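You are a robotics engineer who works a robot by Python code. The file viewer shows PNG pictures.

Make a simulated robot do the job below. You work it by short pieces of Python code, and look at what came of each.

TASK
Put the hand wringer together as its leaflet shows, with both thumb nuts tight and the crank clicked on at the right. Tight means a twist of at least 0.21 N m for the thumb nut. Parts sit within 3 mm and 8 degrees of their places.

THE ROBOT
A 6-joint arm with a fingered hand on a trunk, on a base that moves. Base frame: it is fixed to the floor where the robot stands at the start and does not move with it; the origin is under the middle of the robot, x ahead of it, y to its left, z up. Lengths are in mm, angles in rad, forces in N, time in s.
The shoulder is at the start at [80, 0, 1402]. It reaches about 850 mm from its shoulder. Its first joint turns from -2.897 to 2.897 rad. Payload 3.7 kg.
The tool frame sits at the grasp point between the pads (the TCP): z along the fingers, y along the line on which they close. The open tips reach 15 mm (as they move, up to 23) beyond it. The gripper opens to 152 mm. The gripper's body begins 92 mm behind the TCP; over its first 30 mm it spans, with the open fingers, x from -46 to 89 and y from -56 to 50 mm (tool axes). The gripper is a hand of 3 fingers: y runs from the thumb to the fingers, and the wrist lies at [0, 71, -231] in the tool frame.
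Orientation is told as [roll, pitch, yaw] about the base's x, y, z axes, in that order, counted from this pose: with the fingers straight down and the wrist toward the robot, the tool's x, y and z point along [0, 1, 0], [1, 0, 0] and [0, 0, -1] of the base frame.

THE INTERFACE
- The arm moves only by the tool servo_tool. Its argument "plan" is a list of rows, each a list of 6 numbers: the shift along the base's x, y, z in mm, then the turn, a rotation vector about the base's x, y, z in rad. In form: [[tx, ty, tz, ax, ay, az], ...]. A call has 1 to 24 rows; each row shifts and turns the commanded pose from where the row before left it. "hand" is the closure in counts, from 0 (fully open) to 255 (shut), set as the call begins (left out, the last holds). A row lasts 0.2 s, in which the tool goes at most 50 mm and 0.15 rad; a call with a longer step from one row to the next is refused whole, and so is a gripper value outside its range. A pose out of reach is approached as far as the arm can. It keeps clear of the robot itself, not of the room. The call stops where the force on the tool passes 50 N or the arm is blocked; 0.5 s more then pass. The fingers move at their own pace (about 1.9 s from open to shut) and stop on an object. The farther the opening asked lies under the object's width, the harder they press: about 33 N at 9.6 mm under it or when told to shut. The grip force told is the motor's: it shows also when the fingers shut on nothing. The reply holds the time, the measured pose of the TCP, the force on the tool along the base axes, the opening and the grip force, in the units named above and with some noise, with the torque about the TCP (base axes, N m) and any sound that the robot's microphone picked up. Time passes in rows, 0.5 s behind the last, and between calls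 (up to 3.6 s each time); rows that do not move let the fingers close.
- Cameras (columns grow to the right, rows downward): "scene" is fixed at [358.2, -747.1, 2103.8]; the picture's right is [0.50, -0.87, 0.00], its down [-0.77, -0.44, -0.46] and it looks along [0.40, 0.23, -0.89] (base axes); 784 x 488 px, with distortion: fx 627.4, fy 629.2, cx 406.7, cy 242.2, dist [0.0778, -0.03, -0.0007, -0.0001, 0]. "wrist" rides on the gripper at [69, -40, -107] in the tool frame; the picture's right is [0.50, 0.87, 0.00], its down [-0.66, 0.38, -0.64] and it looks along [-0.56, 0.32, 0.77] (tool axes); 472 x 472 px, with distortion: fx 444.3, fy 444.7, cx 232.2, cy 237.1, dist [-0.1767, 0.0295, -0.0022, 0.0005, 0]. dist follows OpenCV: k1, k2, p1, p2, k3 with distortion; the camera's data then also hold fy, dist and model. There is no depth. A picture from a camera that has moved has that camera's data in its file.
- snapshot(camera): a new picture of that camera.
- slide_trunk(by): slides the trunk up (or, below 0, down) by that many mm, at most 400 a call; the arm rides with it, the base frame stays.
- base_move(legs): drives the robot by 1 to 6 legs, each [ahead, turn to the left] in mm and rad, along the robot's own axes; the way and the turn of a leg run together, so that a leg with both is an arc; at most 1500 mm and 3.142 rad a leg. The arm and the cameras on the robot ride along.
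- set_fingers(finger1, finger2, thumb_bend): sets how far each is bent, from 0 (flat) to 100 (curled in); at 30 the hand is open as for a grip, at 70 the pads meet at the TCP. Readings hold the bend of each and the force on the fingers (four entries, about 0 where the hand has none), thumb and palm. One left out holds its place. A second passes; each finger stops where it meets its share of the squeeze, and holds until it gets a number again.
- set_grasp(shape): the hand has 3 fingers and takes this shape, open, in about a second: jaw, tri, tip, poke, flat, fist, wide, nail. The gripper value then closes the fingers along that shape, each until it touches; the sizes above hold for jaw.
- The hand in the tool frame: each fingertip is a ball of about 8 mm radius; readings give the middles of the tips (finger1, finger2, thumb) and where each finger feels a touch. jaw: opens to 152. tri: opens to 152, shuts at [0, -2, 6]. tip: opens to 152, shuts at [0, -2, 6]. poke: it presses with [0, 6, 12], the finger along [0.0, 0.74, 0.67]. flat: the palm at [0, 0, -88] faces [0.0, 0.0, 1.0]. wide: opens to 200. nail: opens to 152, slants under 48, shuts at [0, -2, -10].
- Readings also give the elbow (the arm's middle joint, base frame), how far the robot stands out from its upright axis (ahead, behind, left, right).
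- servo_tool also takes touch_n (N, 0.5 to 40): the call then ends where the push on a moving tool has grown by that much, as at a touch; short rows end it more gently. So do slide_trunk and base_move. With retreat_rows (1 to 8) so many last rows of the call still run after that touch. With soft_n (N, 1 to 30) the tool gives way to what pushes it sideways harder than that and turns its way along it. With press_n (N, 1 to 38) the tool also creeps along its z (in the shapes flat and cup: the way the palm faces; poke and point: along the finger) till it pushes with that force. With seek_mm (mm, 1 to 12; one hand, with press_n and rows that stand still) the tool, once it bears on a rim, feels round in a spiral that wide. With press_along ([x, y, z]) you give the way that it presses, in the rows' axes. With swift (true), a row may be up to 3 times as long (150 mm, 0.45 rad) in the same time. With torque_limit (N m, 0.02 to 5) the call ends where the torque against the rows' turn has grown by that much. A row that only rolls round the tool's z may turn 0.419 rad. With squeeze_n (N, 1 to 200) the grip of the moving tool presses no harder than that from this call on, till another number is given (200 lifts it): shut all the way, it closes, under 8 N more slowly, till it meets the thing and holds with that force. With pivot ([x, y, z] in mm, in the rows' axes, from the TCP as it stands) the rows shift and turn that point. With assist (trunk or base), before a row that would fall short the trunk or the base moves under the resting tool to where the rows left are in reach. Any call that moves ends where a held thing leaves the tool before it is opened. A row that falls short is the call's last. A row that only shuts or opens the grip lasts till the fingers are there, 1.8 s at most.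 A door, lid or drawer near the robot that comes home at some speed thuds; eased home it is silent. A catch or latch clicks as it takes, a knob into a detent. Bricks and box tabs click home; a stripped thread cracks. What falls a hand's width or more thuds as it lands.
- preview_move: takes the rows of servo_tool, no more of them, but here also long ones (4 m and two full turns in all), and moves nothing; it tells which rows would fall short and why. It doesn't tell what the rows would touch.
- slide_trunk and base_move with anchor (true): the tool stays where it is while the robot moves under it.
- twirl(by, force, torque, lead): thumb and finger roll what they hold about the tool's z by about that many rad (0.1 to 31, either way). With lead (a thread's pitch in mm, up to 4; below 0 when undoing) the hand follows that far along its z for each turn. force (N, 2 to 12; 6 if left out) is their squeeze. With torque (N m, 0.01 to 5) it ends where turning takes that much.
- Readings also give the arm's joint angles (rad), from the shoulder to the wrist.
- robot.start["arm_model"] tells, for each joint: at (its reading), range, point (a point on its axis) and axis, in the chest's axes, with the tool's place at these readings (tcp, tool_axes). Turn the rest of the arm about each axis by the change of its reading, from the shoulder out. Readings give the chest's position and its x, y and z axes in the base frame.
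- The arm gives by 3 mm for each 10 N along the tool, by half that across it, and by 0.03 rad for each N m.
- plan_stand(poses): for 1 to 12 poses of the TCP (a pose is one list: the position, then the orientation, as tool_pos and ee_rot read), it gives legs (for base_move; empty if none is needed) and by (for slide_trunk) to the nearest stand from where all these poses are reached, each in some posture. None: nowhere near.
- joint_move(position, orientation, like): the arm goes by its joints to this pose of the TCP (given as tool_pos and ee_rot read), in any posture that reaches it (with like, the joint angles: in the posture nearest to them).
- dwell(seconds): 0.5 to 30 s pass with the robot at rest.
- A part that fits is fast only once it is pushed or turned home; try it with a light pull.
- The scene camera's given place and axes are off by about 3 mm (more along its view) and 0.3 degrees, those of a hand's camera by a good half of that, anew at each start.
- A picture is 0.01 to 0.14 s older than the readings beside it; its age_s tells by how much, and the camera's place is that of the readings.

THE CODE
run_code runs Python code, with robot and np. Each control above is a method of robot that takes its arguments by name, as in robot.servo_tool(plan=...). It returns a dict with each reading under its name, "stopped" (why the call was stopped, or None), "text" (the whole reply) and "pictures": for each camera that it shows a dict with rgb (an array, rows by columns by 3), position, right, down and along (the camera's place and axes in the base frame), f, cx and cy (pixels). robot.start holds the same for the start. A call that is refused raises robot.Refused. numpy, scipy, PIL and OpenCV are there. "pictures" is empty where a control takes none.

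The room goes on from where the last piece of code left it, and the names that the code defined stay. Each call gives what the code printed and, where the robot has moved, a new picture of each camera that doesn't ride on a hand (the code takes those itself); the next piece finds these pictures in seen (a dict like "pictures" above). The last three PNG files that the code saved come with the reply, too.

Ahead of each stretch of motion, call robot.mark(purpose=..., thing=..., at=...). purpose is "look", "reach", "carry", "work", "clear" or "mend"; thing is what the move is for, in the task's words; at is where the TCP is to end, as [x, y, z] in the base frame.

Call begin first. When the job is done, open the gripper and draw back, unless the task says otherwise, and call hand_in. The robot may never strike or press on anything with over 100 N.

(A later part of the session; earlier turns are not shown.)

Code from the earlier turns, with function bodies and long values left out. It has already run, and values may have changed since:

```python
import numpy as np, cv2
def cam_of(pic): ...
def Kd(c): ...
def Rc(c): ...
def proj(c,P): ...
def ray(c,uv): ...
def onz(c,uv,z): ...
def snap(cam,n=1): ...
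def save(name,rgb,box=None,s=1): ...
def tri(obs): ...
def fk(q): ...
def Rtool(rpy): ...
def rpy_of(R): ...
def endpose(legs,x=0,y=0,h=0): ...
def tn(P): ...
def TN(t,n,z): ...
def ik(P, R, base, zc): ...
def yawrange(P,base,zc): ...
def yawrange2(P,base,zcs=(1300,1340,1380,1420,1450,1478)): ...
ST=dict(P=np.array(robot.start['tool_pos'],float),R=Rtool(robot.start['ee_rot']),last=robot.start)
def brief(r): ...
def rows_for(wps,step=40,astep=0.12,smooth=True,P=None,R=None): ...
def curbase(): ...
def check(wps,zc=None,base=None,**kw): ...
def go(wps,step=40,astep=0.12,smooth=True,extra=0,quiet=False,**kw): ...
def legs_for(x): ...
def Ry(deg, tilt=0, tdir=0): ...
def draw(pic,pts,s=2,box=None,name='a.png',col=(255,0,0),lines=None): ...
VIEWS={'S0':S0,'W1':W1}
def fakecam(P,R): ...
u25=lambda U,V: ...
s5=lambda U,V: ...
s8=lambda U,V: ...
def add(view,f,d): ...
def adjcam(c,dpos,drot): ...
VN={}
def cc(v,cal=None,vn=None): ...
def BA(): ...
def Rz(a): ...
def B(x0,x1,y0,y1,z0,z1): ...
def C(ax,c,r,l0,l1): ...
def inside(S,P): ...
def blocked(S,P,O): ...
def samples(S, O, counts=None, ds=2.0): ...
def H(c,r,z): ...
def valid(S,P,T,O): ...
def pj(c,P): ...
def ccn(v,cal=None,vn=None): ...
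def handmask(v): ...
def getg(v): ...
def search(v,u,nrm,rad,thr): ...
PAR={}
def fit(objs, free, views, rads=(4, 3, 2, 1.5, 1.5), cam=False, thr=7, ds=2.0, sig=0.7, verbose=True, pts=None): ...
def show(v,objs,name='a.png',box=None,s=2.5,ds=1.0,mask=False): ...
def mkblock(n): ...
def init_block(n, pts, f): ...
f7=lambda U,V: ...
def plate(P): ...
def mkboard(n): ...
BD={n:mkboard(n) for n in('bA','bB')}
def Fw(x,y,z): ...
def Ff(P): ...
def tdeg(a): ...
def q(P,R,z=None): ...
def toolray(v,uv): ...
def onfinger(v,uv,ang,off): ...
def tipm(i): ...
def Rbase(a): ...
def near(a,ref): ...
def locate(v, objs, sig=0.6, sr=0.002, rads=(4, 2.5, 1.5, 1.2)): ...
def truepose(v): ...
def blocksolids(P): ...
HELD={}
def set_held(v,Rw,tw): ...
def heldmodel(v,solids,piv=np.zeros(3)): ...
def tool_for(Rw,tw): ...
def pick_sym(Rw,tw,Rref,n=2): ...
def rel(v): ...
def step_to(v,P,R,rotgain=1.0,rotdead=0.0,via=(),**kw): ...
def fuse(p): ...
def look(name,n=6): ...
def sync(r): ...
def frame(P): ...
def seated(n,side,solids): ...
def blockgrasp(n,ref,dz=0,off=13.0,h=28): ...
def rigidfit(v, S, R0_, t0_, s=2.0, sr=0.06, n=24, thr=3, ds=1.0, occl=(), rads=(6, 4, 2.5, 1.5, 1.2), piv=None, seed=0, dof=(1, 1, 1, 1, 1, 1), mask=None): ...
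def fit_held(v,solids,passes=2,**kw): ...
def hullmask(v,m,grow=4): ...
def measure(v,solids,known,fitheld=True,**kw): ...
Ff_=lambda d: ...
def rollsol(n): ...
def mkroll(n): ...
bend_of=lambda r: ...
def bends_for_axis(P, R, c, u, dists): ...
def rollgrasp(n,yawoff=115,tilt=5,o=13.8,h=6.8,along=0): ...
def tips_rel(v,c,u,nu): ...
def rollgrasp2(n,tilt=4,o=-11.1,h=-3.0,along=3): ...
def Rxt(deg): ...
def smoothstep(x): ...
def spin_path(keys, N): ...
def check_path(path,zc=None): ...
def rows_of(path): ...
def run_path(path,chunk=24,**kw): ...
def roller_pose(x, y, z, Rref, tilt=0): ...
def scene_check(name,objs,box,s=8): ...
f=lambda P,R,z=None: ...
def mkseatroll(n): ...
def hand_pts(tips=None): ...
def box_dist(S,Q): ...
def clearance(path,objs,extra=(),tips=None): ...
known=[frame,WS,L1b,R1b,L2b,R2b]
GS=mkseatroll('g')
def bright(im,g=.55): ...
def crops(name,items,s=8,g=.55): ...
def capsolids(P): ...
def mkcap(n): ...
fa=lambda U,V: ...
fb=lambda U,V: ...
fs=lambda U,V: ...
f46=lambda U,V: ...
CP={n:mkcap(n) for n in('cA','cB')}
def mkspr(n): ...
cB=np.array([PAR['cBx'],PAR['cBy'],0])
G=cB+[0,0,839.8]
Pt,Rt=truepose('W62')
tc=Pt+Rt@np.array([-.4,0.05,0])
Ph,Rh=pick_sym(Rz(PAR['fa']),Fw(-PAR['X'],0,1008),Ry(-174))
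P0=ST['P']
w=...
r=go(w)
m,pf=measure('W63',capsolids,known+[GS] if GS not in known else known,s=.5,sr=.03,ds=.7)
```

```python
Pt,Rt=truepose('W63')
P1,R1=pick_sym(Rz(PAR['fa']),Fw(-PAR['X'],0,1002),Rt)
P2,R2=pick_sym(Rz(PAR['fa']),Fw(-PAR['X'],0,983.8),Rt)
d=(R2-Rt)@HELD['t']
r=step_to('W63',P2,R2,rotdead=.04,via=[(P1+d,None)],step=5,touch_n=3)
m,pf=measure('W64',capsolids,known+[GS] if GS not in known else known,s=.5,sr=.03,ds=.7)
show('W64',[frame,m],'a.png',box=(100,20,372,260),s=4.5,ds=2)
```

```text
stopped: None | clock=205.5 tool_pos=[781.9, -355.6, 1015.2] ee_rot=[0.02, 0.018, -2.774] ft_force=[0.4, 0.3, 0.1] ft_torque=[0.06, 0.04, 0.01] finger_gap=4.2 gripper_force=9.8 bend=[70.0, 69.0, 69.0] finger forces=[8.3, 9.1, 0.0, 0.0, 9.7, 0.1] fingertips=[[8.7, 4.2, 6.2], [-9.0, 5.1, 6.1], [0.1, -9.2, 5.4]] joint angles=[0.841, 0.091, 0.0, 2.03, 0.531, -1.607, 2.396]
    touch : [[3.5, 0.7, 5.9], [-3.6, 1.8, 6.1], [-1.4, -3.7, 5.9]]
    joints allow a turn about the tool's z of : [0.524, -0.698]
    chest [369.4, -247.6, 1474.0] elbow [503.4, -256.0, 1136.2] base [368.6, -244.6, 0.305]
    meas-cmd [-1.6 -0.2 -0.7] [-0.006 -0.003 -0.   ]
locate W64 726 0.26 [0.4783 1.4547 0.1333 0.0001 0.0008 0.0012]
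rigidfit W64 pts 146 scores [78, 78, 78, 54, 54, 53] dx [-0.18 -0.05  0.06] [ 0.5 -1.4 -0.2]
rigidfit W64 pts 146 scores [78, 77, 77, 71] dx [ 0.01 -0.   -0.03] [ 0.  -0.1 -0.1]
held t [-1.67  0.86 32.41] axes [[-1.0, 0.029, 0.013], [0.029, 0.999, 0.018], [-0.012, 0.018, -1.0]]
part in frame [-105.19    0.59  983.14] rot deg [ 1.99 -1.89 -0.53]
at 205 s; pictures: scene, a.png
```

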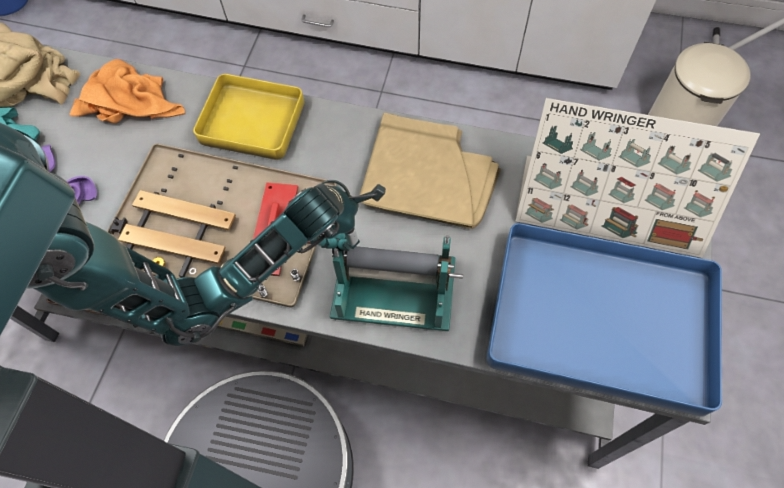

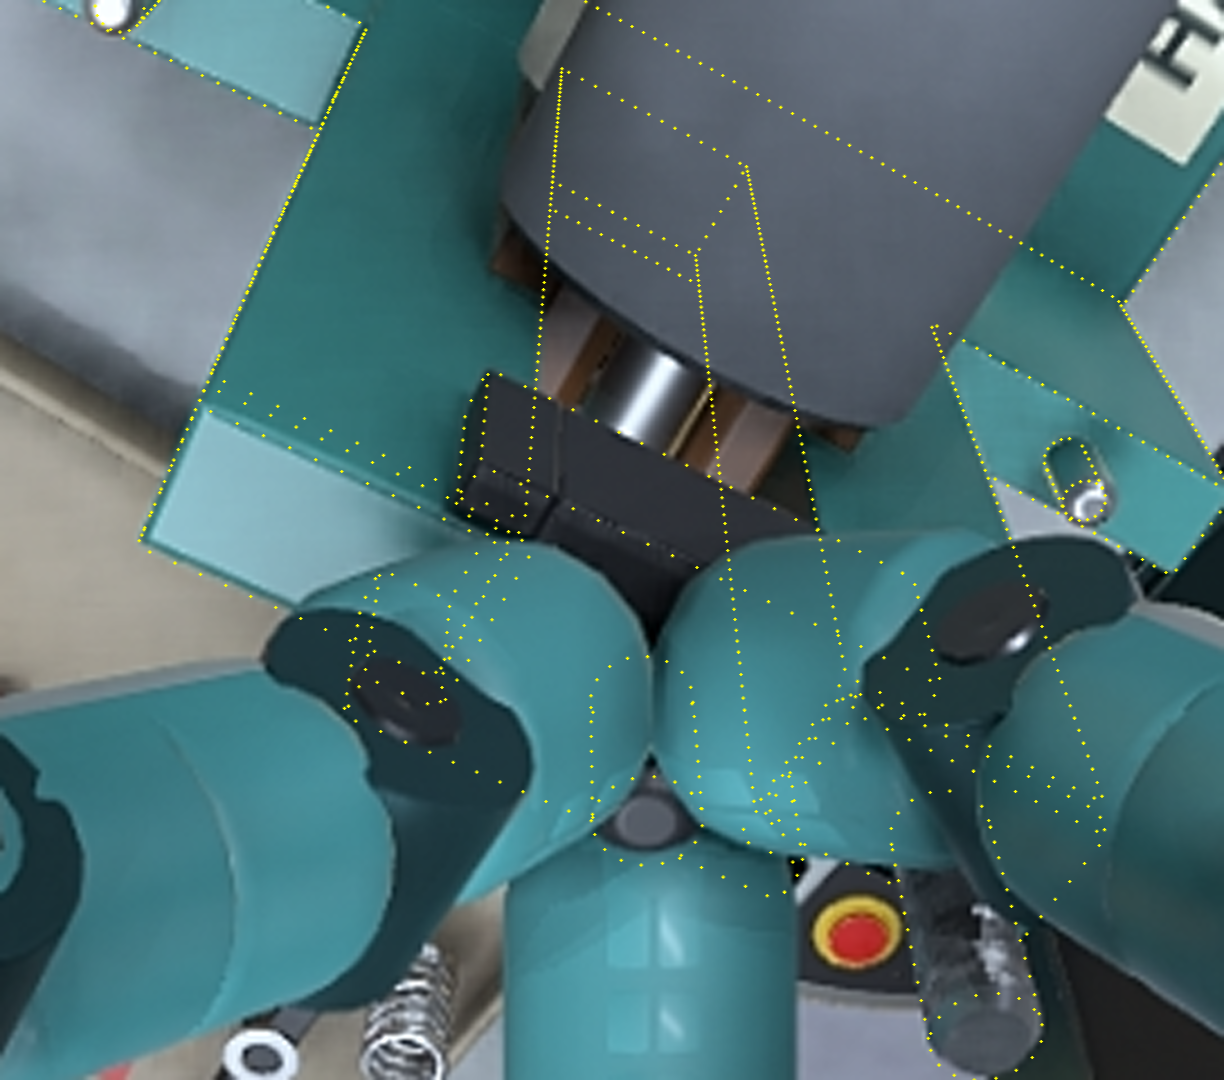

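```python
robot.mark(purpose='clear',thing='first cap',at=[float(x) for x in ST['P']+[0,0,35]])
r=robot.servo_tool(plan=[[0]*6],hand=223); ST['last']=r; brief(r)
look('W65'); locate('W65',known)
PAR.update(cLdx=0.,cLdy=0.,cLz=951.7,cRdx=0.,cRdy=0.,cRz=951.7)
cLm=seated('cL',-1,capsolids); cRm=seated('cR',1,capsolids)
show('W65',[cLm],'a.png',box=(100,0,372,260),s=4.5,ds=2)
cA=np.array([PAR['cAx'],PAR['cAy'],0]); b,zc=curbase()
for z in (1474,1455,1440):
    for y in (-50,-45,-35,-30,100,110):
        print(z,y,q(cA+[0,0,839.5],Ry(y),z),'|',q(cA+[0,0,872],Ry(y),z)[:12])
```

```text
stopped: None | clock=206.7 tool_pos=[782.0, -355.8, 1015.4] ee_rot=[0.02, 0.019, -2.775] ft_force=[-0.4, 0.5, 0.0] ft_torque=[-0.02, -0.04, 0.03] finger_gap=18.1 gripper_force=0.1 bend=[65.0, 65.0, 65.0] finger forces=[0.0, 0.0, 0.0, 0.0, 0.2, 0.1] fingertips=[[14.5, 8.2, 6.0], [-15.6, 9.4, 5.7], [0.1, -17.0, 5.9]] joint angles=[0.841, 0.091, 0.0, 2.03, 0.531, -1.607, 2.396]
    mean force : [0.21, -0.27, -0.2]
    joints allow a turn about the tool's z of : [0.524, -0.698]
    chest [369.3, -247.6, 1474.0] elbow [503.4, -256.0, 1136.2] base [368.6, -244.6, 0.305]
locate W65 567 0.22 [ 0.5518  0.8646 -0.132   0.001   0.0009  0.0008]
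1474 -50 m0.54 D598 q=[-0.64  0.58  0.    0.57  0.73 -1.29  1.26] elbow [ 216.  531. 1208.] | m0.56 D577 q
1474 -45 m0.43 D603 q=[-0.65  0.63  0.    0.47  0.72 -1.3   1.16] elbow [ 208.  542. 1220.] | m0.52 D581 q
1474 -35 OUT | m0.47 D591 q
1474 -30 OUT | m0.45 D595 q
1474 100 OUT | OUT
1474 110 OUT | OUT
1455 -50 m0.62 D585 q=[-0.64  0.52  0.    0.77  0.71 -1.39  1.35] elbow [ 226.  517. 1176.] | m0.49 D565 q
1455 -45 m0.59 D590 q=[-0.65  0.55  0.    0.71  0.7  -1.42  1.27] elbow [ 221.  525. 1183.] | m0.45 D569 q
1455 -35 m0.51 D599 q=[-0.65  0.64  0.    0.55  0.66 -1.46  1.09] elbow [ 207.  541. 1201.] | m0.38 D579 q
1455 -30 m0.40 D604 q=[-0.66  0.69  0.    0.43  0.64 -1.46  1.  ] elbow [ 197.  551. 1215.] | m0.35 D584 q
1455 100 OUT | m0.29 D602 q
1455 110 OUT | m0.30 D594 q
1440 -50 m0.55 D576 q=[-0.64  0.49  0.    0.88  0.7  -1.45  1.4 ] elbow [ 231.  511. 1156.] | m0.44 D555 q
1440 -45 m0.52 D580 q=[-0.65  0.52  0.    0.83  0.69 -1.49  1.32] elbow [ 226.  517. 1161.] | m0.40 D560 q
1440 -35 m0.46 D590 q=[-0.65  0.58  0.    0.71  0.66 -1.55  1.16] elbow [ 215.  530. 1175.] | m0.32 D570 q
1440 -30 m0.44 D594 q=[-0.66  0.62  0.    0.64  0.64 -1.57  1.08] elbow [ 208.  537. 1183.] | m0.29 D575 q
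1440 100 OUT | m0.18 D593 q
1440 110 m0.36 D605 q=[-0.94  0.74  0.    0.39 -0.56 -1.57 -0.85] elbow [ 140.  509. 1212.] | m0.22 D585 q
at 207 s; pictures: scene, a.png
```

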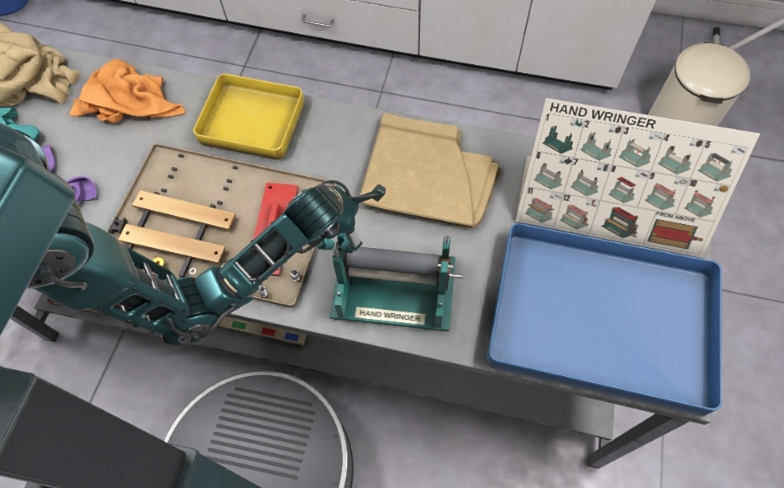

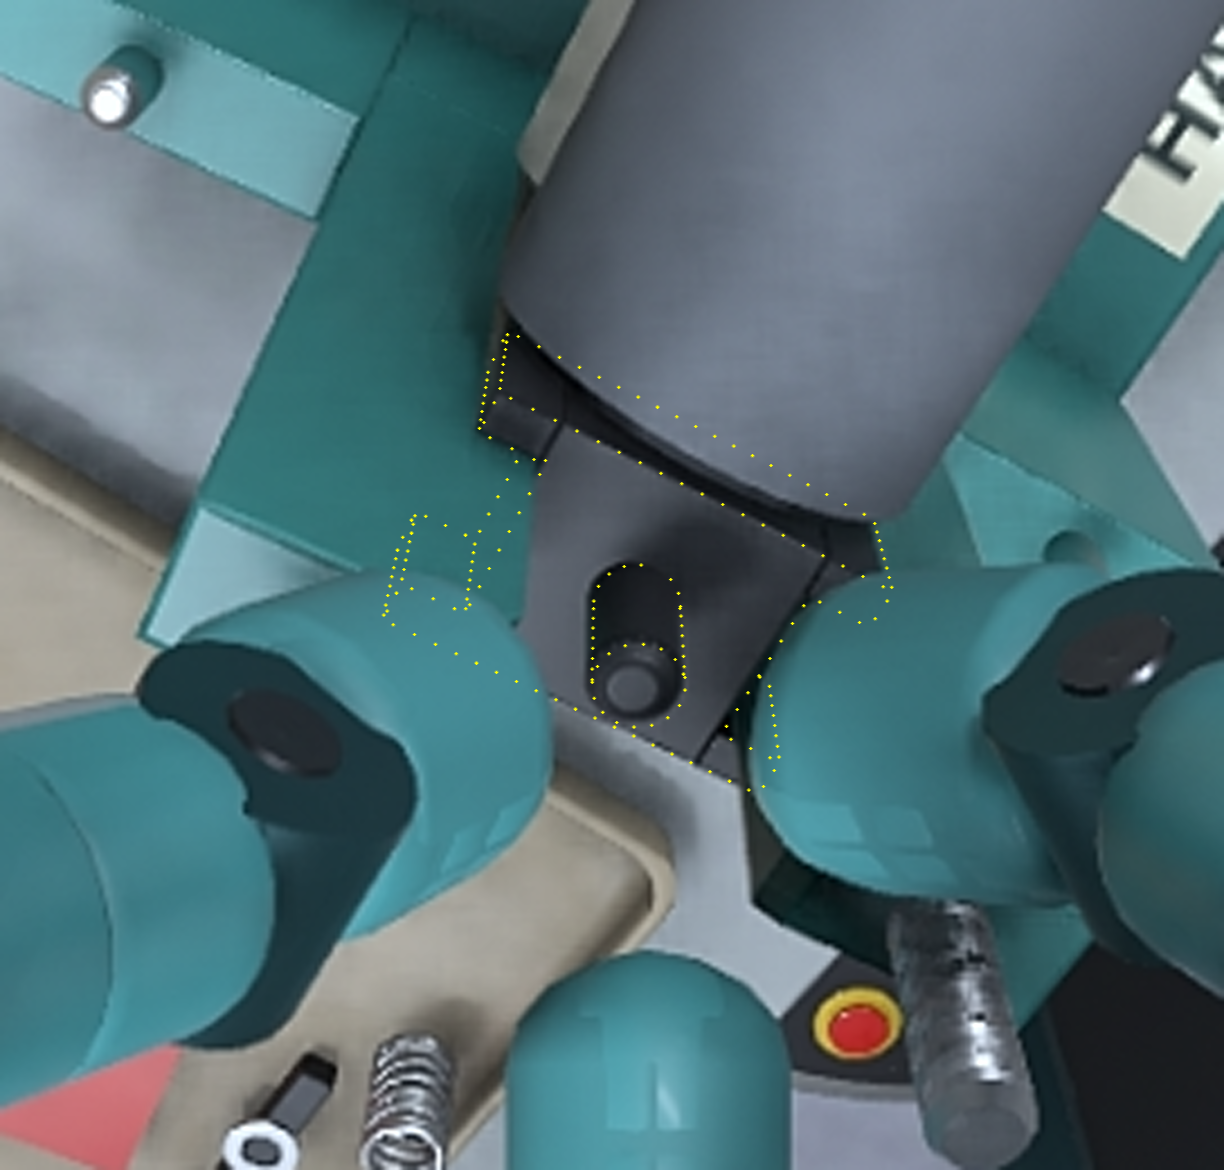

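```python
known=[k for k in known]+([GS] if GS not in known else [])+[cLm]
sync(ST['last']); ST['P'],ST['R']=truepose('W65')
P0=ST['P']
YA=-43
w=[(P0+[0,0,32],None),(TN(520,640,1052),Ry(-165)),(TN(330,650,1000),Ry(-120)),(TN(90,662,905),Ry(-56)),(TN(32,665,880),Ry(YA)),(cA+[0,0,862],Ry(YA))]
rows=check(w+[(cA+[0,0,840],Ry(YA))])
pr=robot.preview_move(plan=rows); print(pr['text'])
for y in (-226,-223,-220): print(y,q(Fw(105,0,1042),Ry(y)),q(Fw(105,0,1015),Ry(y)))
S,Rb_,tb=BD['bB'](PAR); print(tn(tb+Rb_@np.array([-118.3,21,0])),tn(tb+Rb_@np.array([-118.3,-21,0])), Rb_.T@(cA-tb))
```

```text
23 rows: ['0.40/384/q7 2.4', '0.34/373/q7 2.4', '0.26/357/q7 2.4', '0.20/345/q7 2.4', '0.20/341/q7 2.4', '0.20/339/q7 2.3', '0.20/339/q7 2.3', '0.21/340/q7 2.3', '0.22/344/q7 2.2', '0.24/350/q7 2.2', '0.25/358/q7 2.2', '0.27/369/q7 2.1', '0.28/382/q7 2.1', '0.29/396/q7 2.0', '0.30/412/q7 2.0', '0.31/429/q7 1.9', '0.32/448/q7 1.8', '0.33/467/q7 1.8', '0.34/488/q7 1.7', '0.35/510/q7 1.6', '0.38/535/q7 1.5', '0.43/563/q7 1.4', '0.57/591/q7 1.2', '0.38/604/q7 1.1']
every row is in reach
fingertips at the last pose, as now bent (base frame): [[654.0, 183.0, 834.0], [642.0, 156.0, 834.0], [625.0, 181.0, 834.0]]
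-226 m0.04 D503 q=[ 0.99  0.55  0.    1.43  0.12 -1.29  2.97] elbow [ 520.  472. 1200.] m0.05 D514 q=[ 0.99  0.53  0.    1.36  0.13 -1.2   2.95] elbow [ 515.  469. 1196.]
-223 m0.09 D503 q=[ 1.    0.55  0.    1.43  0.16 -1.3   2.91] elbow [ 521.  471. 1201.] m0.11 D515 q=[ 1.    0.53  0.    1.36  0.17 -1.21  2.89] elbow [ 517.  468. 1197.]
-220 m0.15 D504 q=[ 1.01  0.55  0.    1.42  0.2  -1.31  2.85] elbow [ 523.  470. 1202.] m0.17 D516 q=[ 1.01  0.53  0.    1.35  0.21 -1.22  2.83] elbow [ 518.  467. 1198.]
[ 48. 669. 827.] [ 47. 627. 827.] [-139.70024531   16.56437583 -826.75466535]
at 207 s; pictures: scene
```

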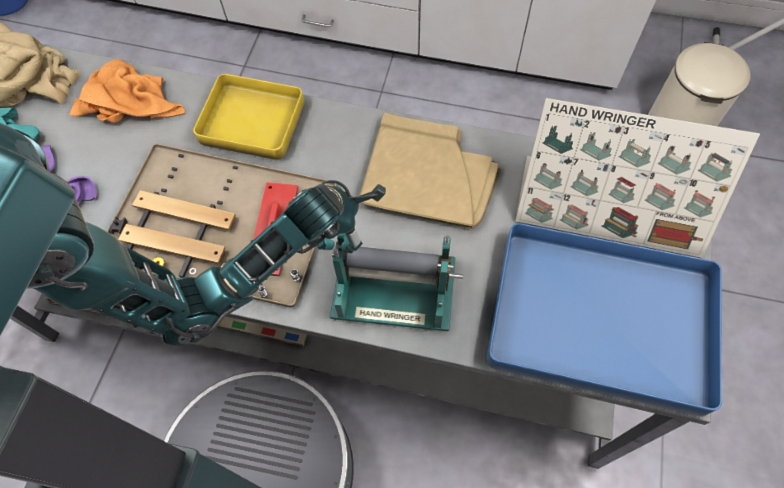

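```python
YA=-39
robot.mark(purpose='reach',thing='second cap',at=[float(x) for x in cA+[0,0,840]])
w=[(P0+[0,0,32],None),(TN(520,640,1052),Ry(-165)),(TN(330,650,1005),Ry(-120)),(TN(90,662,920),Ry(-54)),(cA+[0,0,892],Ry(YA))]
check(w)
r=go(w)
r=robot.slide_trunk(by=-28); sync(r); brief(r)
look('W66')
objsA=[CP['cA'],BD['bB'],BD['bA']]
Pt,Rt=locate('W66',objsA)
print(Pt-cA,Pt-np.array(r['tool_pos']))
show('W66',objsA,'a.png',s=2.5,ds=2)
```

```text
22 rows: ['0.40/384/q7 2.4', '0.34/373/q7 2.4', '0.25/357/q7 2.4', '0.20/345/q7 2.4', '0.19/340/q7 2.4', '0.19/338/q7 2.3', '0.20/337/q7 2.3', '0.20/339/q7 2.3', '0.21/343/q7 2.2', '0.23/348/q7 2.2', '0.24/357/q7 2.2', '0.25/368/q7 2.1', '0.25/380/q7 2.1', '0.26/394/q7 2.0', '0.27/410/q7 2.0', '0.27/427/q7 1.9', '0.27/445/q7 1.8', '0.28/465/q7 1.8', '0.28/485/q7 1.7', '0.29/507/q7 1.6', '0.32/532/q7 1.5', '0.37/560/q7 1.4', '0.40/575/q7 1.3']
stopped: None | clock=211.6 tool_pos=[639.4, 173.2, 891.9] ee_rot=[-0.007, 0.001, -0.373] ft_force=[0.0, -0.2, 0.6] ft_torque=[-0.01, 0.04, 0.01] finger_gap=18.3 gripper_force=0.0 bend=[65.0, 65.0, 65.0] finger forces=[0.0, 0.0, 0.0, 0.1, 0.1, 0.1] fingertips=[[14.5, 8.2, 6.0], [-15.6, 9.4, 5.7], [0.1, -17.0, 5.9]] joint angles=[-0.651, 0.518, 0.0, 0.901, 0.675, -1.611, 1.297]
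    joints allow a turn about the tool's z of : [1.571, -0.698]
    chest [370.3, -246.4, 1474.9] elbow [560.6, -57.6, 1195.7] base [368.6, -244.6, 0.305]
    meas-cmd [-2.7 -1.2 -0.1] [-0.006  0.003  0.002]
stopped: None | clock=212.5 tool_pos=[640.1, 171.5, 862.4] ee_rot=[-0.004, 0.003, -0.376] ft_force=[0.1, 0.1, -0.6] ft_torque=[0.0, -0.01, 0.0] finger_gap=18.3 gripper_force=0.0 bend=[65.0, 65.0, 65.0] finger forces=[0.0, 0.0, 0.0, 0.1, 0.0, 0.0] fingertips=[[14.5, 8.2, 6.0], [-15.6, 9.4, 5.7], [0.1, -17.0, 5.9]] joint angles=[-0.649, 0.517, 0.0, 0.908, 0.677, -1.613, 1.299]
    chest [369.1, -246.6, 1447.0] elbow [560.6, -60.3, 1168.4] base [368.6, -244.6, 0.305]
locate W66 546 0.21 [-0.7609  2.1377  1.982   0.0019 -0.0001 -0.0012]
[ -2.36686049  -0.15417463 864.77688177] [-0.36357663  2.70579863  2.37688177]
at 213 s; pictures: scene, a.png
```

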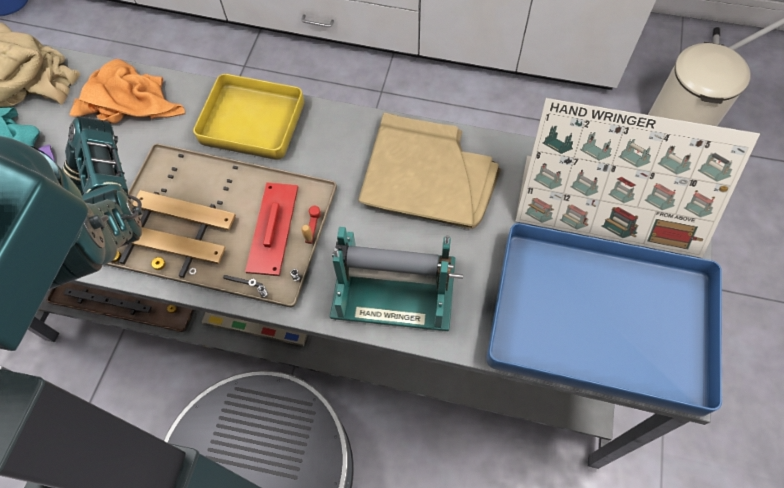

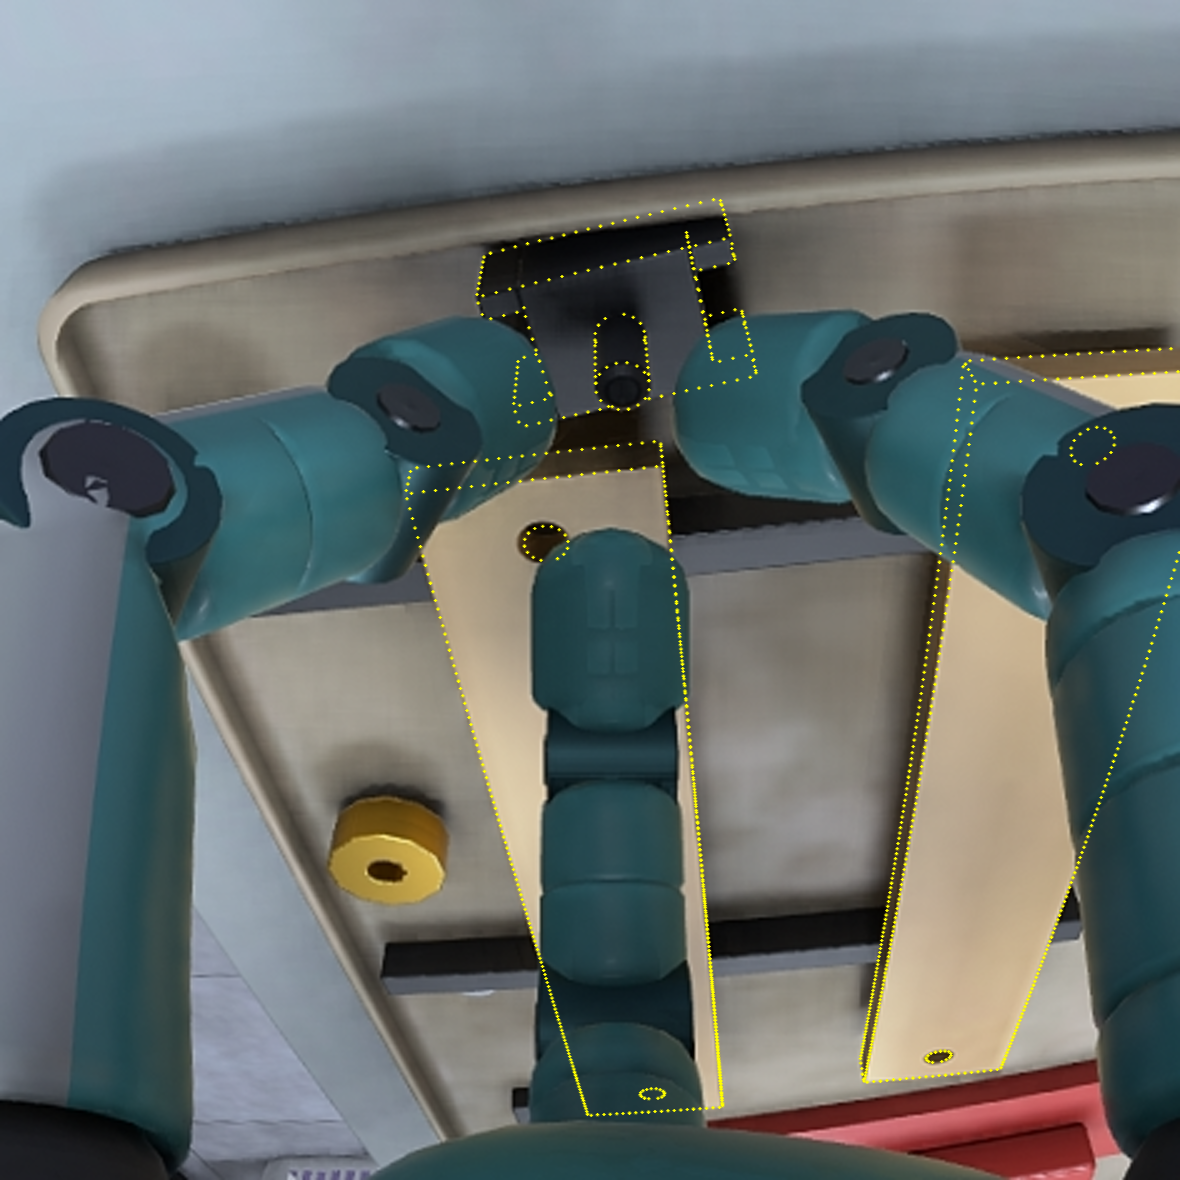

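```python
G=cA+[-0.6,0,841.8]
r=step_to('W66',G,Ry(YA),rotdead=.015,via=[(cA+[-.6,0,853],None)],step=8,touch_n=3)
look('W67')
Pt,Rt=locate('W67',objsA)
print(Pt-cA,Pt-np.array(r['tool_pos']))
print((Pt+VIEWS['W67']['tips']@Rt.T-cA).round(1))
show('W67',objsA,'a.png',box=(100,40,372,280),s=4.5,ds=2)
```

```text
stopped: None | clock=214.1 tool_pos=[643.1, 174.1, 840.6] ee_rot=[-0.004, 0.003, -0.376] ft_force=[0.3, 0.2, 0.9] ft_torque=[0.02, 0.0, 0.02] finger_gap=18.3 gripper_force=0.0 bend=[65.0, 65.0, 65.0] finger forces=[0.0, 0.1, 0.0, 0.1, 0.1, 0.1] fingertips=[[14.5, 8.2, 6.0], [-15.6, 9.4, 5.7], [0.1, -17.0, 5.9]] joint angles=[-0.646, 0.571, 0.0, 0.714, 0.677, -1.506, 1.206]
    joints allow a turn about the tool's z of : [1.571, -0.349]
    chest [369.2, -246.4, 1447.0] elbow [570.9, -49.4, 1175.9] base [368.6, -244.6, 0.305]
    meas-cmd [ 1.5 -0.3 -1.2] [-0.001  0.     0.001]
locate W67 391 0.16 [-0.7883  1.0165  0.7671  0.0015  0.0002 -0.0008]
[  0.61226928   0.3408937  841.08220351] [-0.38444686  0.60086696  0.48220351]
[[ 13.5  10.8 835. ]
 [  3.6 -17.6 835.4]
 [-15.2   6.7 835.2]]
at 214 s; pictures: scene, a.png
```

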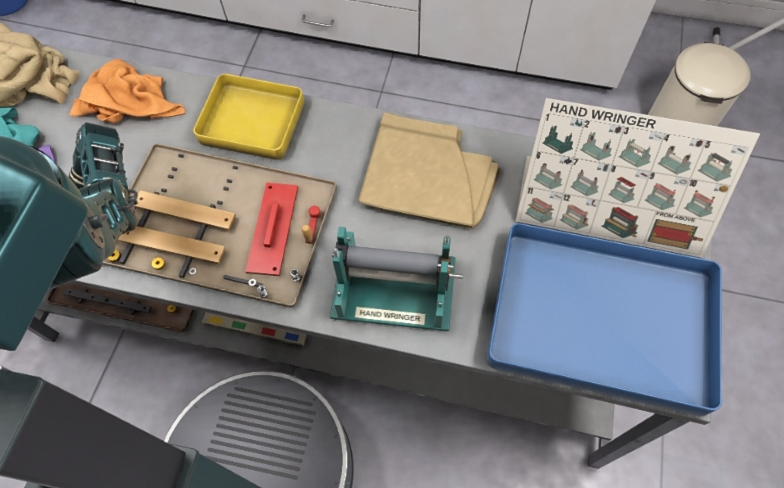

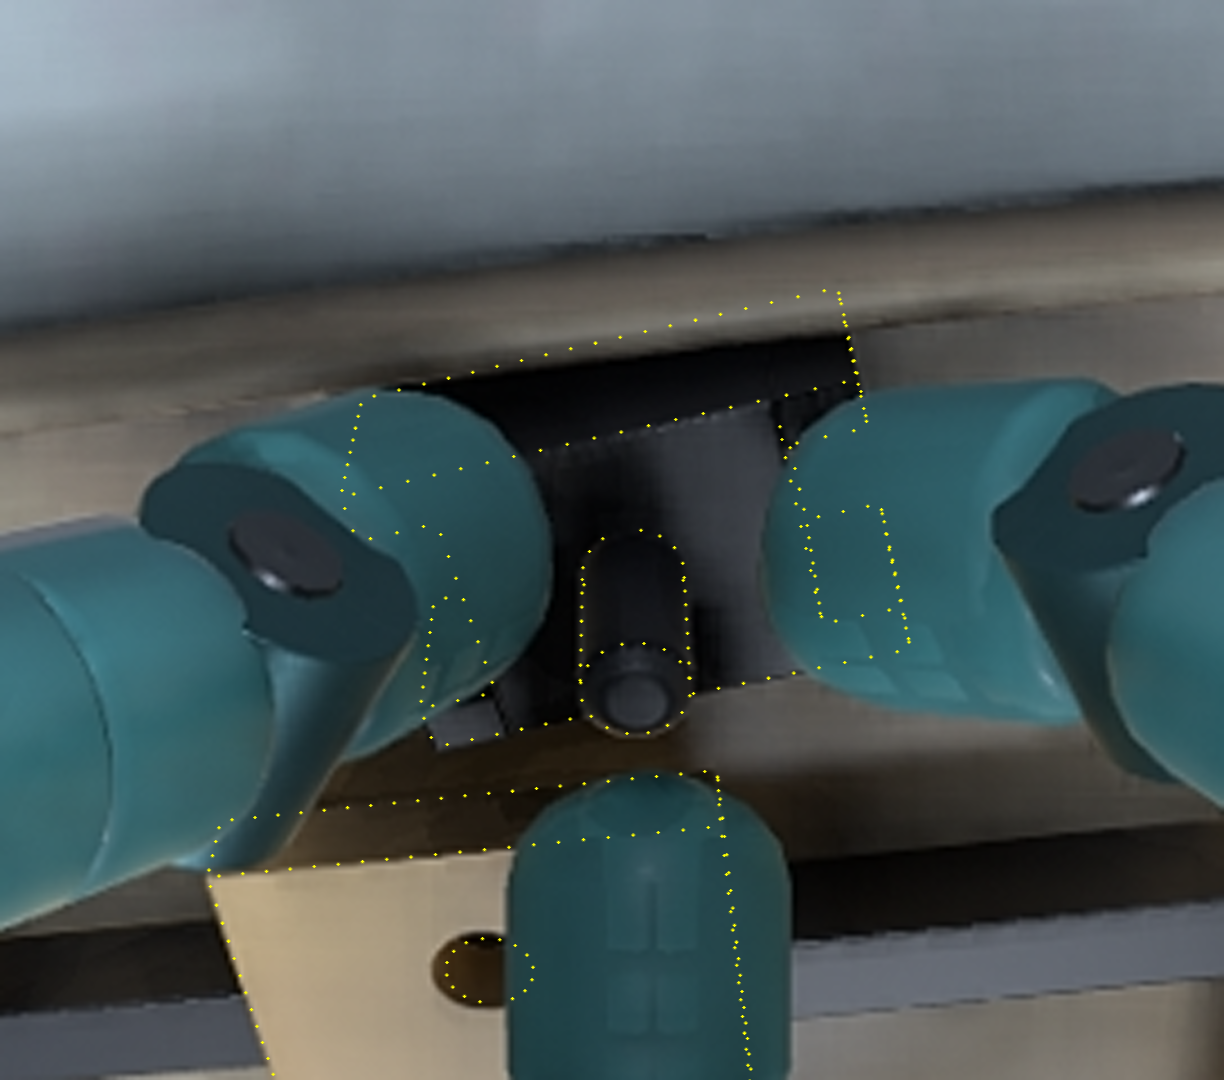

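```python
r=go([(ST['P']+[-.3,0,-1.3],None)],quiet=True); print(r['tool_pos'],r['ft_force'],r['finger forces'])
r=robot.servo_tool(plan=[[0]*6]*2,hand=255,squeeze_n=10); ST['last']=r; brief(r)
look('W68'); VN['W68']=VN['W67'].copy(); Pt,Rt=locate('W68',[BD['bB'],BD['bA']]); print(Pt-cA)
tc=Pt+Rt@np.array([-1.,0.6,0]); set_held('W68',Rz(PAR['cAa']),np.array([tc[0],tc[1],PAR['zt']]))
m=fit_held('W68',capsolids,n=10,s=.8,sr=.04,ds=.7)
show('W68',[m,BD['bB']],'a.png',box=(100,40,372,280),s=4.5,ds=2)
```

```text
[642.0, 173.2, 839.0] [0.6, -0.3, 0.2] [0.0, 0.0, 0.0, 0.1, 0.0, 0.0]
stopped: None | clock=215.8 tool_pos=[642.2, 172.8, 838.5] ee_rot=[-0.004, 0.003, -0.376] ft_force=[0.6, 0.2, 0.5] ft_torque=[0.01, 0.01, 0.02] finger_gap=3.6 gripper_force=6.5 bend=[69.0, 69.0, 70.0] finger forces=[8.4, 8.8, 0.1, 0.1, 8.2, 0.0] fingertips=[[9.3, 5.0, 4.5], [-10.1, 5.1, 5.9], [0.2, -8.0, 5.8]] joint angles=[-0.648, 0.571, 0.0, 0.705, 0.677, -1.499, 1.204]
    mean force : [-0.02, 0.11, 0.17]
    touch : [[3.7, 2.7, 6.2], [-3.5, 2.9, 6.0], [-1.3, -1.8, 6.1]]
    joints allow a turn about the tool's z of : [1.571, -0.349]
    chest [369.3, -246.3, 1447.0] elbow [571.5, -45.7, 1181.7] base [368.6, -244.6, 0.305]
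locate W68 273 0.14 [-0.9097 -0.1482  0.3513  0.0001  0.0008 -0.002 ]
[  0.30323241  -2.04216882 839.17629231]
rigidfit W68 pts 194 scores [72, 67, 67, 62, 55, 54] dx [ 1.58 -0.29  0.66] [3.6 1.6 2. ]
rigidfit W68 pts 179 scores [88, 88, 64, 32] dx [ 0.03 -0.07  0.59] [-1.8 -0.7 -0.3]
held t [-0.22  2.39 31.45] axes [[0.693, -0.72, -0.035], [-0.72, -0.694, 0.004], [-0.028, 0.022, -0.999]]
at 216 s; pictures: scene, a.png
```

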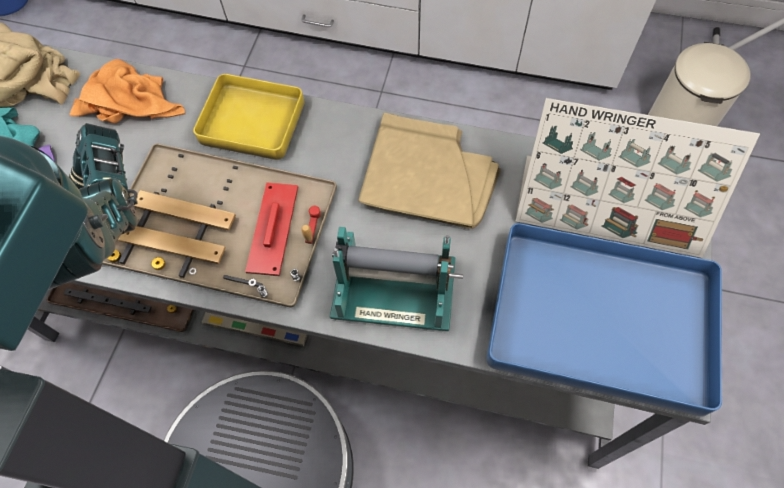

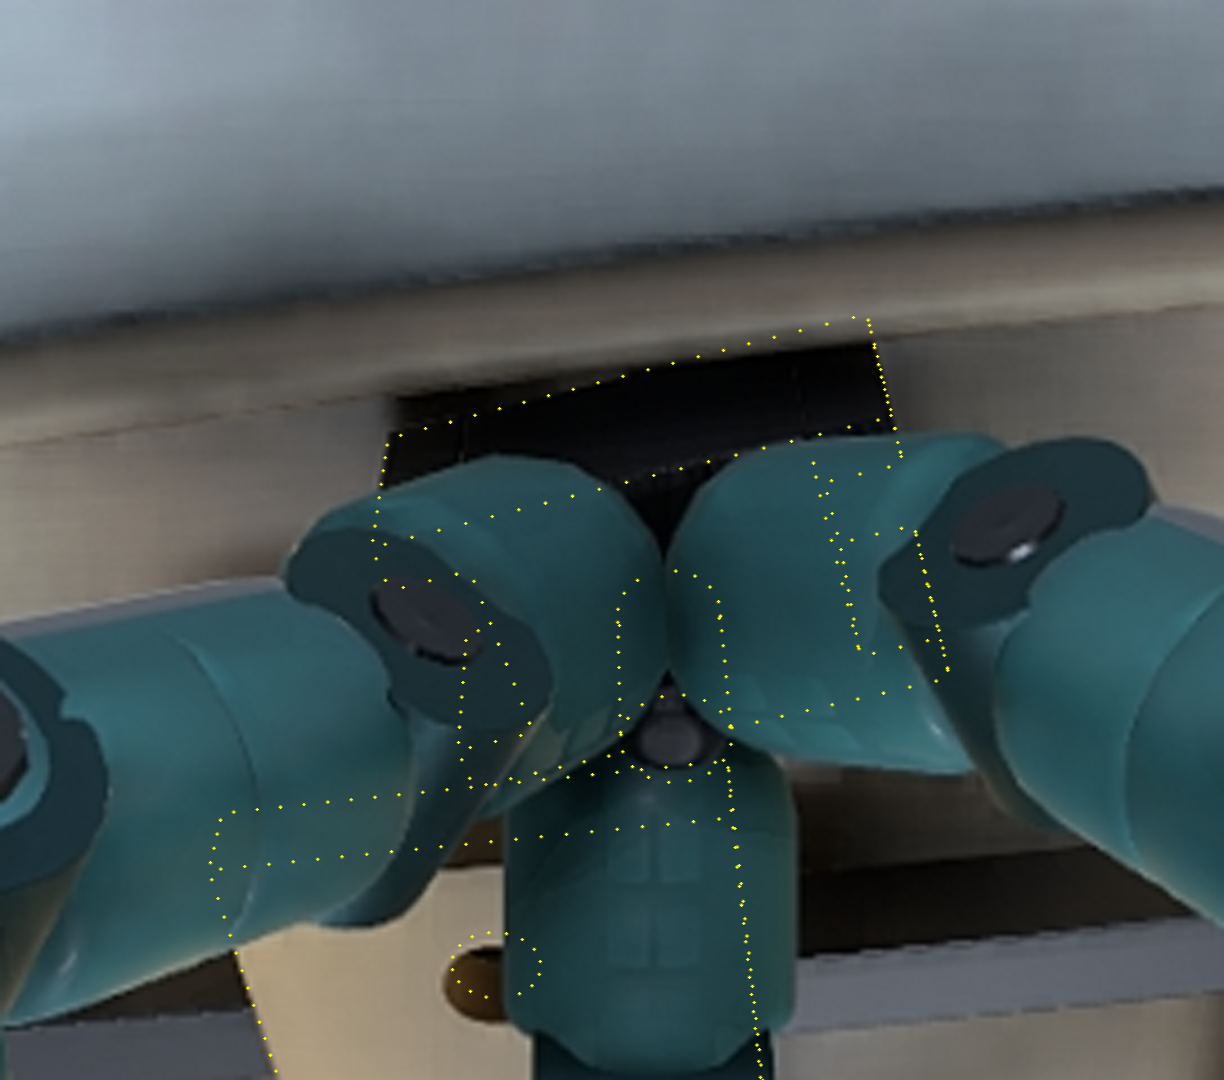

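```python
Ph,Rh=pick_sym(Rz(PAR['fa']),Fw(PAR['X'],0,1008),Ry(-219))
print(tn(Ph),tdeg(rpy_of(Rh)[2]))
robot.mark(purpose='carry',thing='second cap',at=[float(x) for x in Ph-[0,0,24]])
r=robot.slide_trunk(by=27); sync(r); print(r['tool_pos'],r['finger forces'],r['ft_force'],r['chest position'])
look('W69'); m=heldmodel('W69',capsolids); m=fit_held('W69',capsolids,n=10,s=.5,sr=.03,ds=.7)
show('W69',[m],'b.png',box=(100,40,372,280),s=4.5,ds=2)
Ph,Rh=pick_sym(Rz(PAR['fa']),Fw(PAR['X'],0,1008),Ry(-219))
P0=ST['P']
w=[(P0+[0,0,25],Ry(-45)),(TN(150,662,960),Ry(-80)),(TN(400,660,1040),Ry(-145)),(TN(560,660,1068),Ry(-182)),(TN(735,655,1056),Ry(-214)),(Ph+[0,0,8],Rh),(Ph,Rh)]
check(w,astep=.14)
rows,Pu,Ru=rows_for(w,astep=.14)
clearance([(P,R.as_matrix()) for P,R in zip(Pu,Ru)],[frame],extra=[(np.array([0,0,24.]),22)])
```

```text
[ 785.  663. 1039.] 139.70061311958034
[642.4, 172.5, 865.3] [6.6, 6.9, 0.1, 0.1, 6.3, 0.1] [-0.5, -0.8, -0.9] [369.2, -246.1, 1473.7]
rigidfit W69 pts 170 scores [111, 111, 110, 110, 110, 110] dx [-0.05 -0.09 -0.06] [-0.6 -0.7 -0.8]
rigidfit W69 pts 172 scores [111, 111, 111, 111] dx [ 0.01 -0.02 -0.03] [ 0.1  0.  -0. ]
held t [-0.44  2.35 31.42] axes [[0.703, -0.71, -0.021], [-0.71, -0.704, 0.011], [-0.023, 0.007, -1.0]]
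25 rows: ['0.51/590/q7 1.2', '0.46/575/q7 1.3', '0.40/545/q7 1.5', '0.37/516/q7 1.6', '0.34/487/q7 1.8', '0.33/460/q7 1.9', '0.31/435/q7 2.0', '0.31/414/q7 2.0', '0.30/395/q7 2.1', '0.29/379/q7 2.2', '0.28/364/q7 2.2', '0.27/352/q7 2.3', '0.25/343/q7 2.3', '0.24/335/q7 2.4', '0.23/331/q7 2.4', '0.23/332/q7 2.5', '0.23/337/q7 2.5', '0.24/343/q7 2.6', '0.26/353/q7 2.6', '0.29/368/q7 2.6', '0.32/388/q7 2.7', '0.29/411/q7 2.7', '0.24/436/q7 2.8', '0.19/463/q7 2.8', '0.17/498/q7 2.8', '0.17/512/q7 2.8']
clear 446(4) 445(4) 423(4) 396(4) 372(4) 351(4) 331(4) 307(4) 286(4) 268(4) 238(7) 207(7) 179(7) 153(7) 131(7) 106(17) 74(17) 46(17) 26(17) 21(17) 34(17) 65(17) 64(17) 29(17) 1(17) -1(17)
at 217 s; pictures: scene, b.png
```

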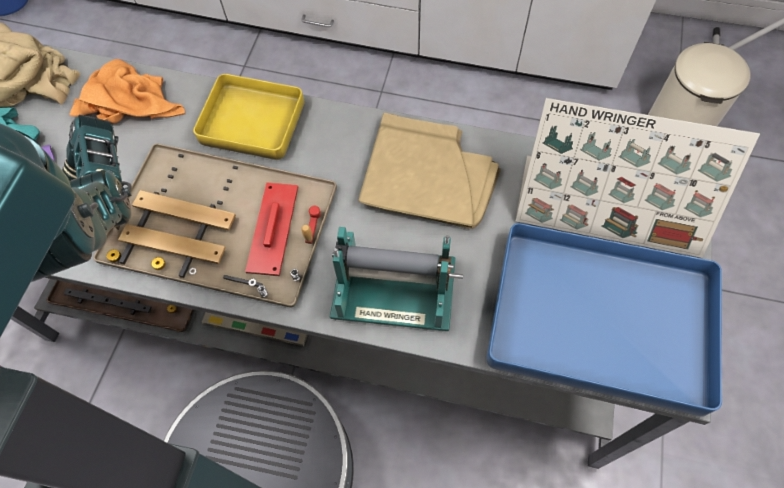

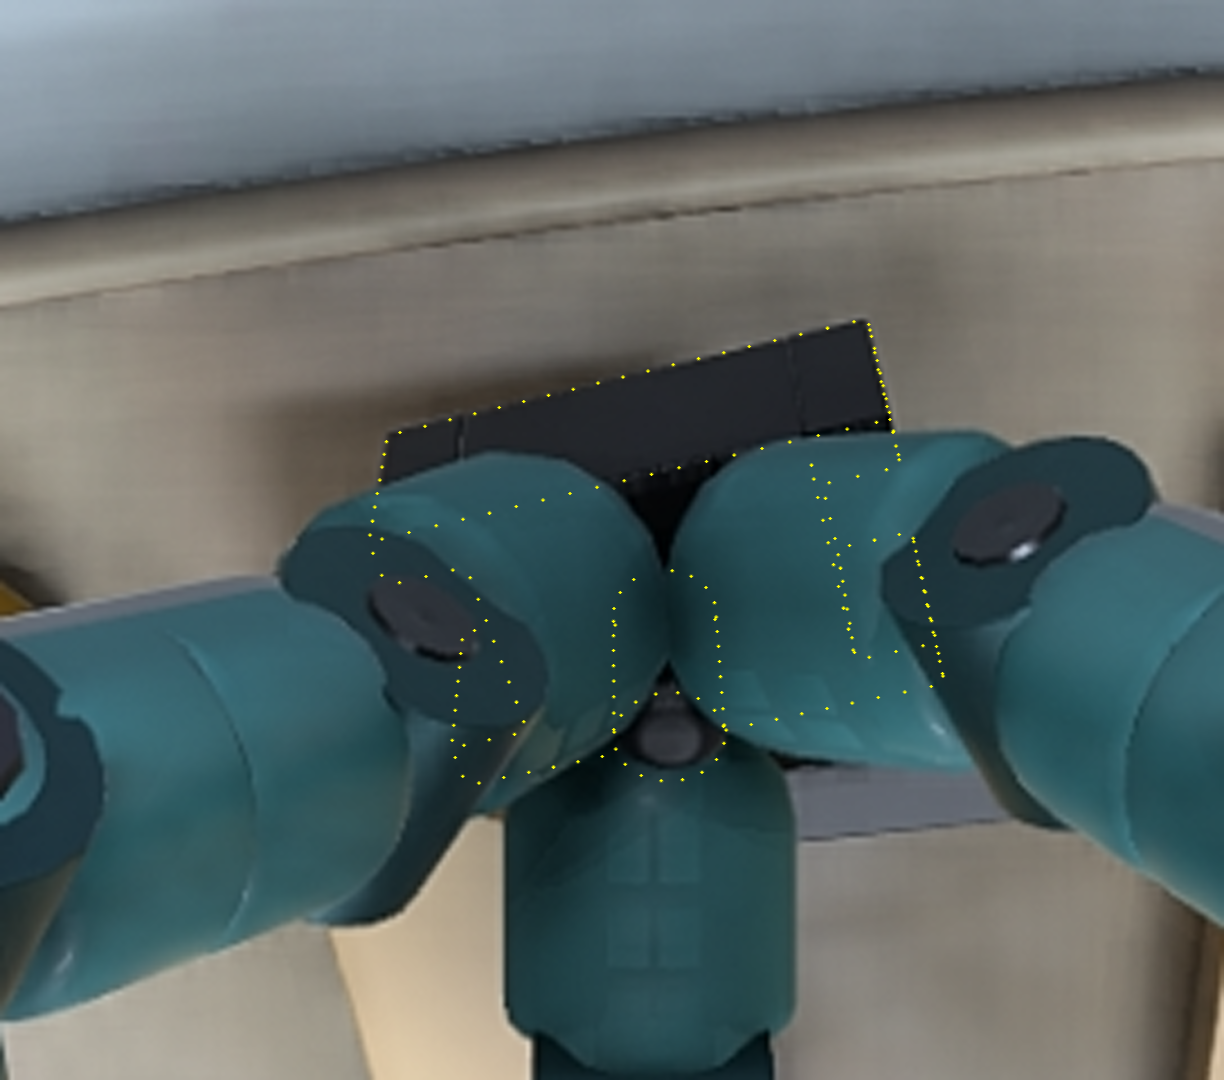

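```python
off=Rz(PAR['fa'])@np.array([0,-1.,0])
w=[(P0+[0,0,25],Ry(-48)),(TN(150,662,960),Ry(-82)),(TN(400,660,1040),Ry(-147)),(TN(560,660,1068),Ry(-184)),(TN(745,656,1062),Ry(-216)),(Ph+off*1.5+[0,0,16],Rh),(Ph+off,Rh)]
check(w,astep=.145,step=46)
r=go(w,astep=.145,step=46)
m,pf=measure('W70',capsolids,known,s=.5,sr=.03,ds=.7)
show('W70',[frame,m],'a.png',s=2.5,ds=2)
```

```text
24 rows: ['0.51/590/q7 1.2', '0.48/579/q7 1.3', '0.44/552/q7 1.5', '0.40/520/q7 1.6', '0.37/490/q7 1.8', '0.35/461/q7 1.9', '0.33/434/q7 2.0', '0.33/413/q7 2.1', '0.32/393/q7 2.1', '0.31/376/q7 2.2', '0.30/361/q7 2.2', '0.28/349/q7 2.3', '0.27/340/q7 2.4', '0.25/333/q7 2.4', '0.24/329/q7 2.5', '0.24/332/q7 2.5', '0.25/337/q7 2.6', '0.26/345/q7 2.6', '0.28/355/q7 2.7', '0.31/376/q7 2.7', '0.28/402/q7 2.7', '0.23/430/q7 2.8', '0.18/460/q7 2.8', '0.16/499/q7 2.8', '0.17/511/q7 2.8']
stopped: None | clock=222.1 tool_pos=[866.2, -549.0, 1040.1] ee_rot=[-0.017, -0.006, 2.759] ft_force=[-0.1, 0.7, -0.3] ft_torque=[0.01, 0.0, -0.02] finger_gap=3.0 gripper_force=6.9 bend=[69.0, 69.0, 70.0] finger forces=[7.8, 8.2, 0.1, 0.0, 7.4, 0.0] fingertips=[[9.3, 5.0, 4.5], [-9.4, 5.2, 6.1], [0.2, -8.0, 5.8]] joint angles=[1.018, 0.564, 0.0, 1.398, 0.229, -1.307, 2.834]
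    touch : [[2.9, 2.9, 5.3], [-3.8, 2.7, 5.9], [-0.3, -2.8, 6.0]]
    joints allow a turn about the tool's z of : [0.0, -1.745]
    chest [368.9, -245.9, 1473.7] elbow [606.4, -364.9, 1201.3] base [368.6, -244.6, 0.305]
    meas-cmd [-0.6  1.   0.7] [-0.006  0.001  0.002]
locate W70 1706 0.3 [ 0.6818  0.3251 -0.4038 -0.0002  0.0009 -0.0008]
rigidfit W70 pts 175 scores [85, 85, 85, 85, 85, 85] dx [-0.21 -0.1  -0.08] [ 2.   0.7 -0.8]
rigidfit W70 pts 169 scores [87, 87, 87, 87] dx [-0.01  0.19 -0.33] [ 0.2 -0.5 -0.3]
held t [-0.79  2.51 31.38] axes [[0.717, -0.697, 0.017], [-0.697, -0.717, -0.001], [0.013, -0.011, -1.0]]
part in frame [ 105.05    0.19 1008.62] rot deg [ 0.54  1.89 -0.99]
at 222 s; pictures: scene, a.png
```

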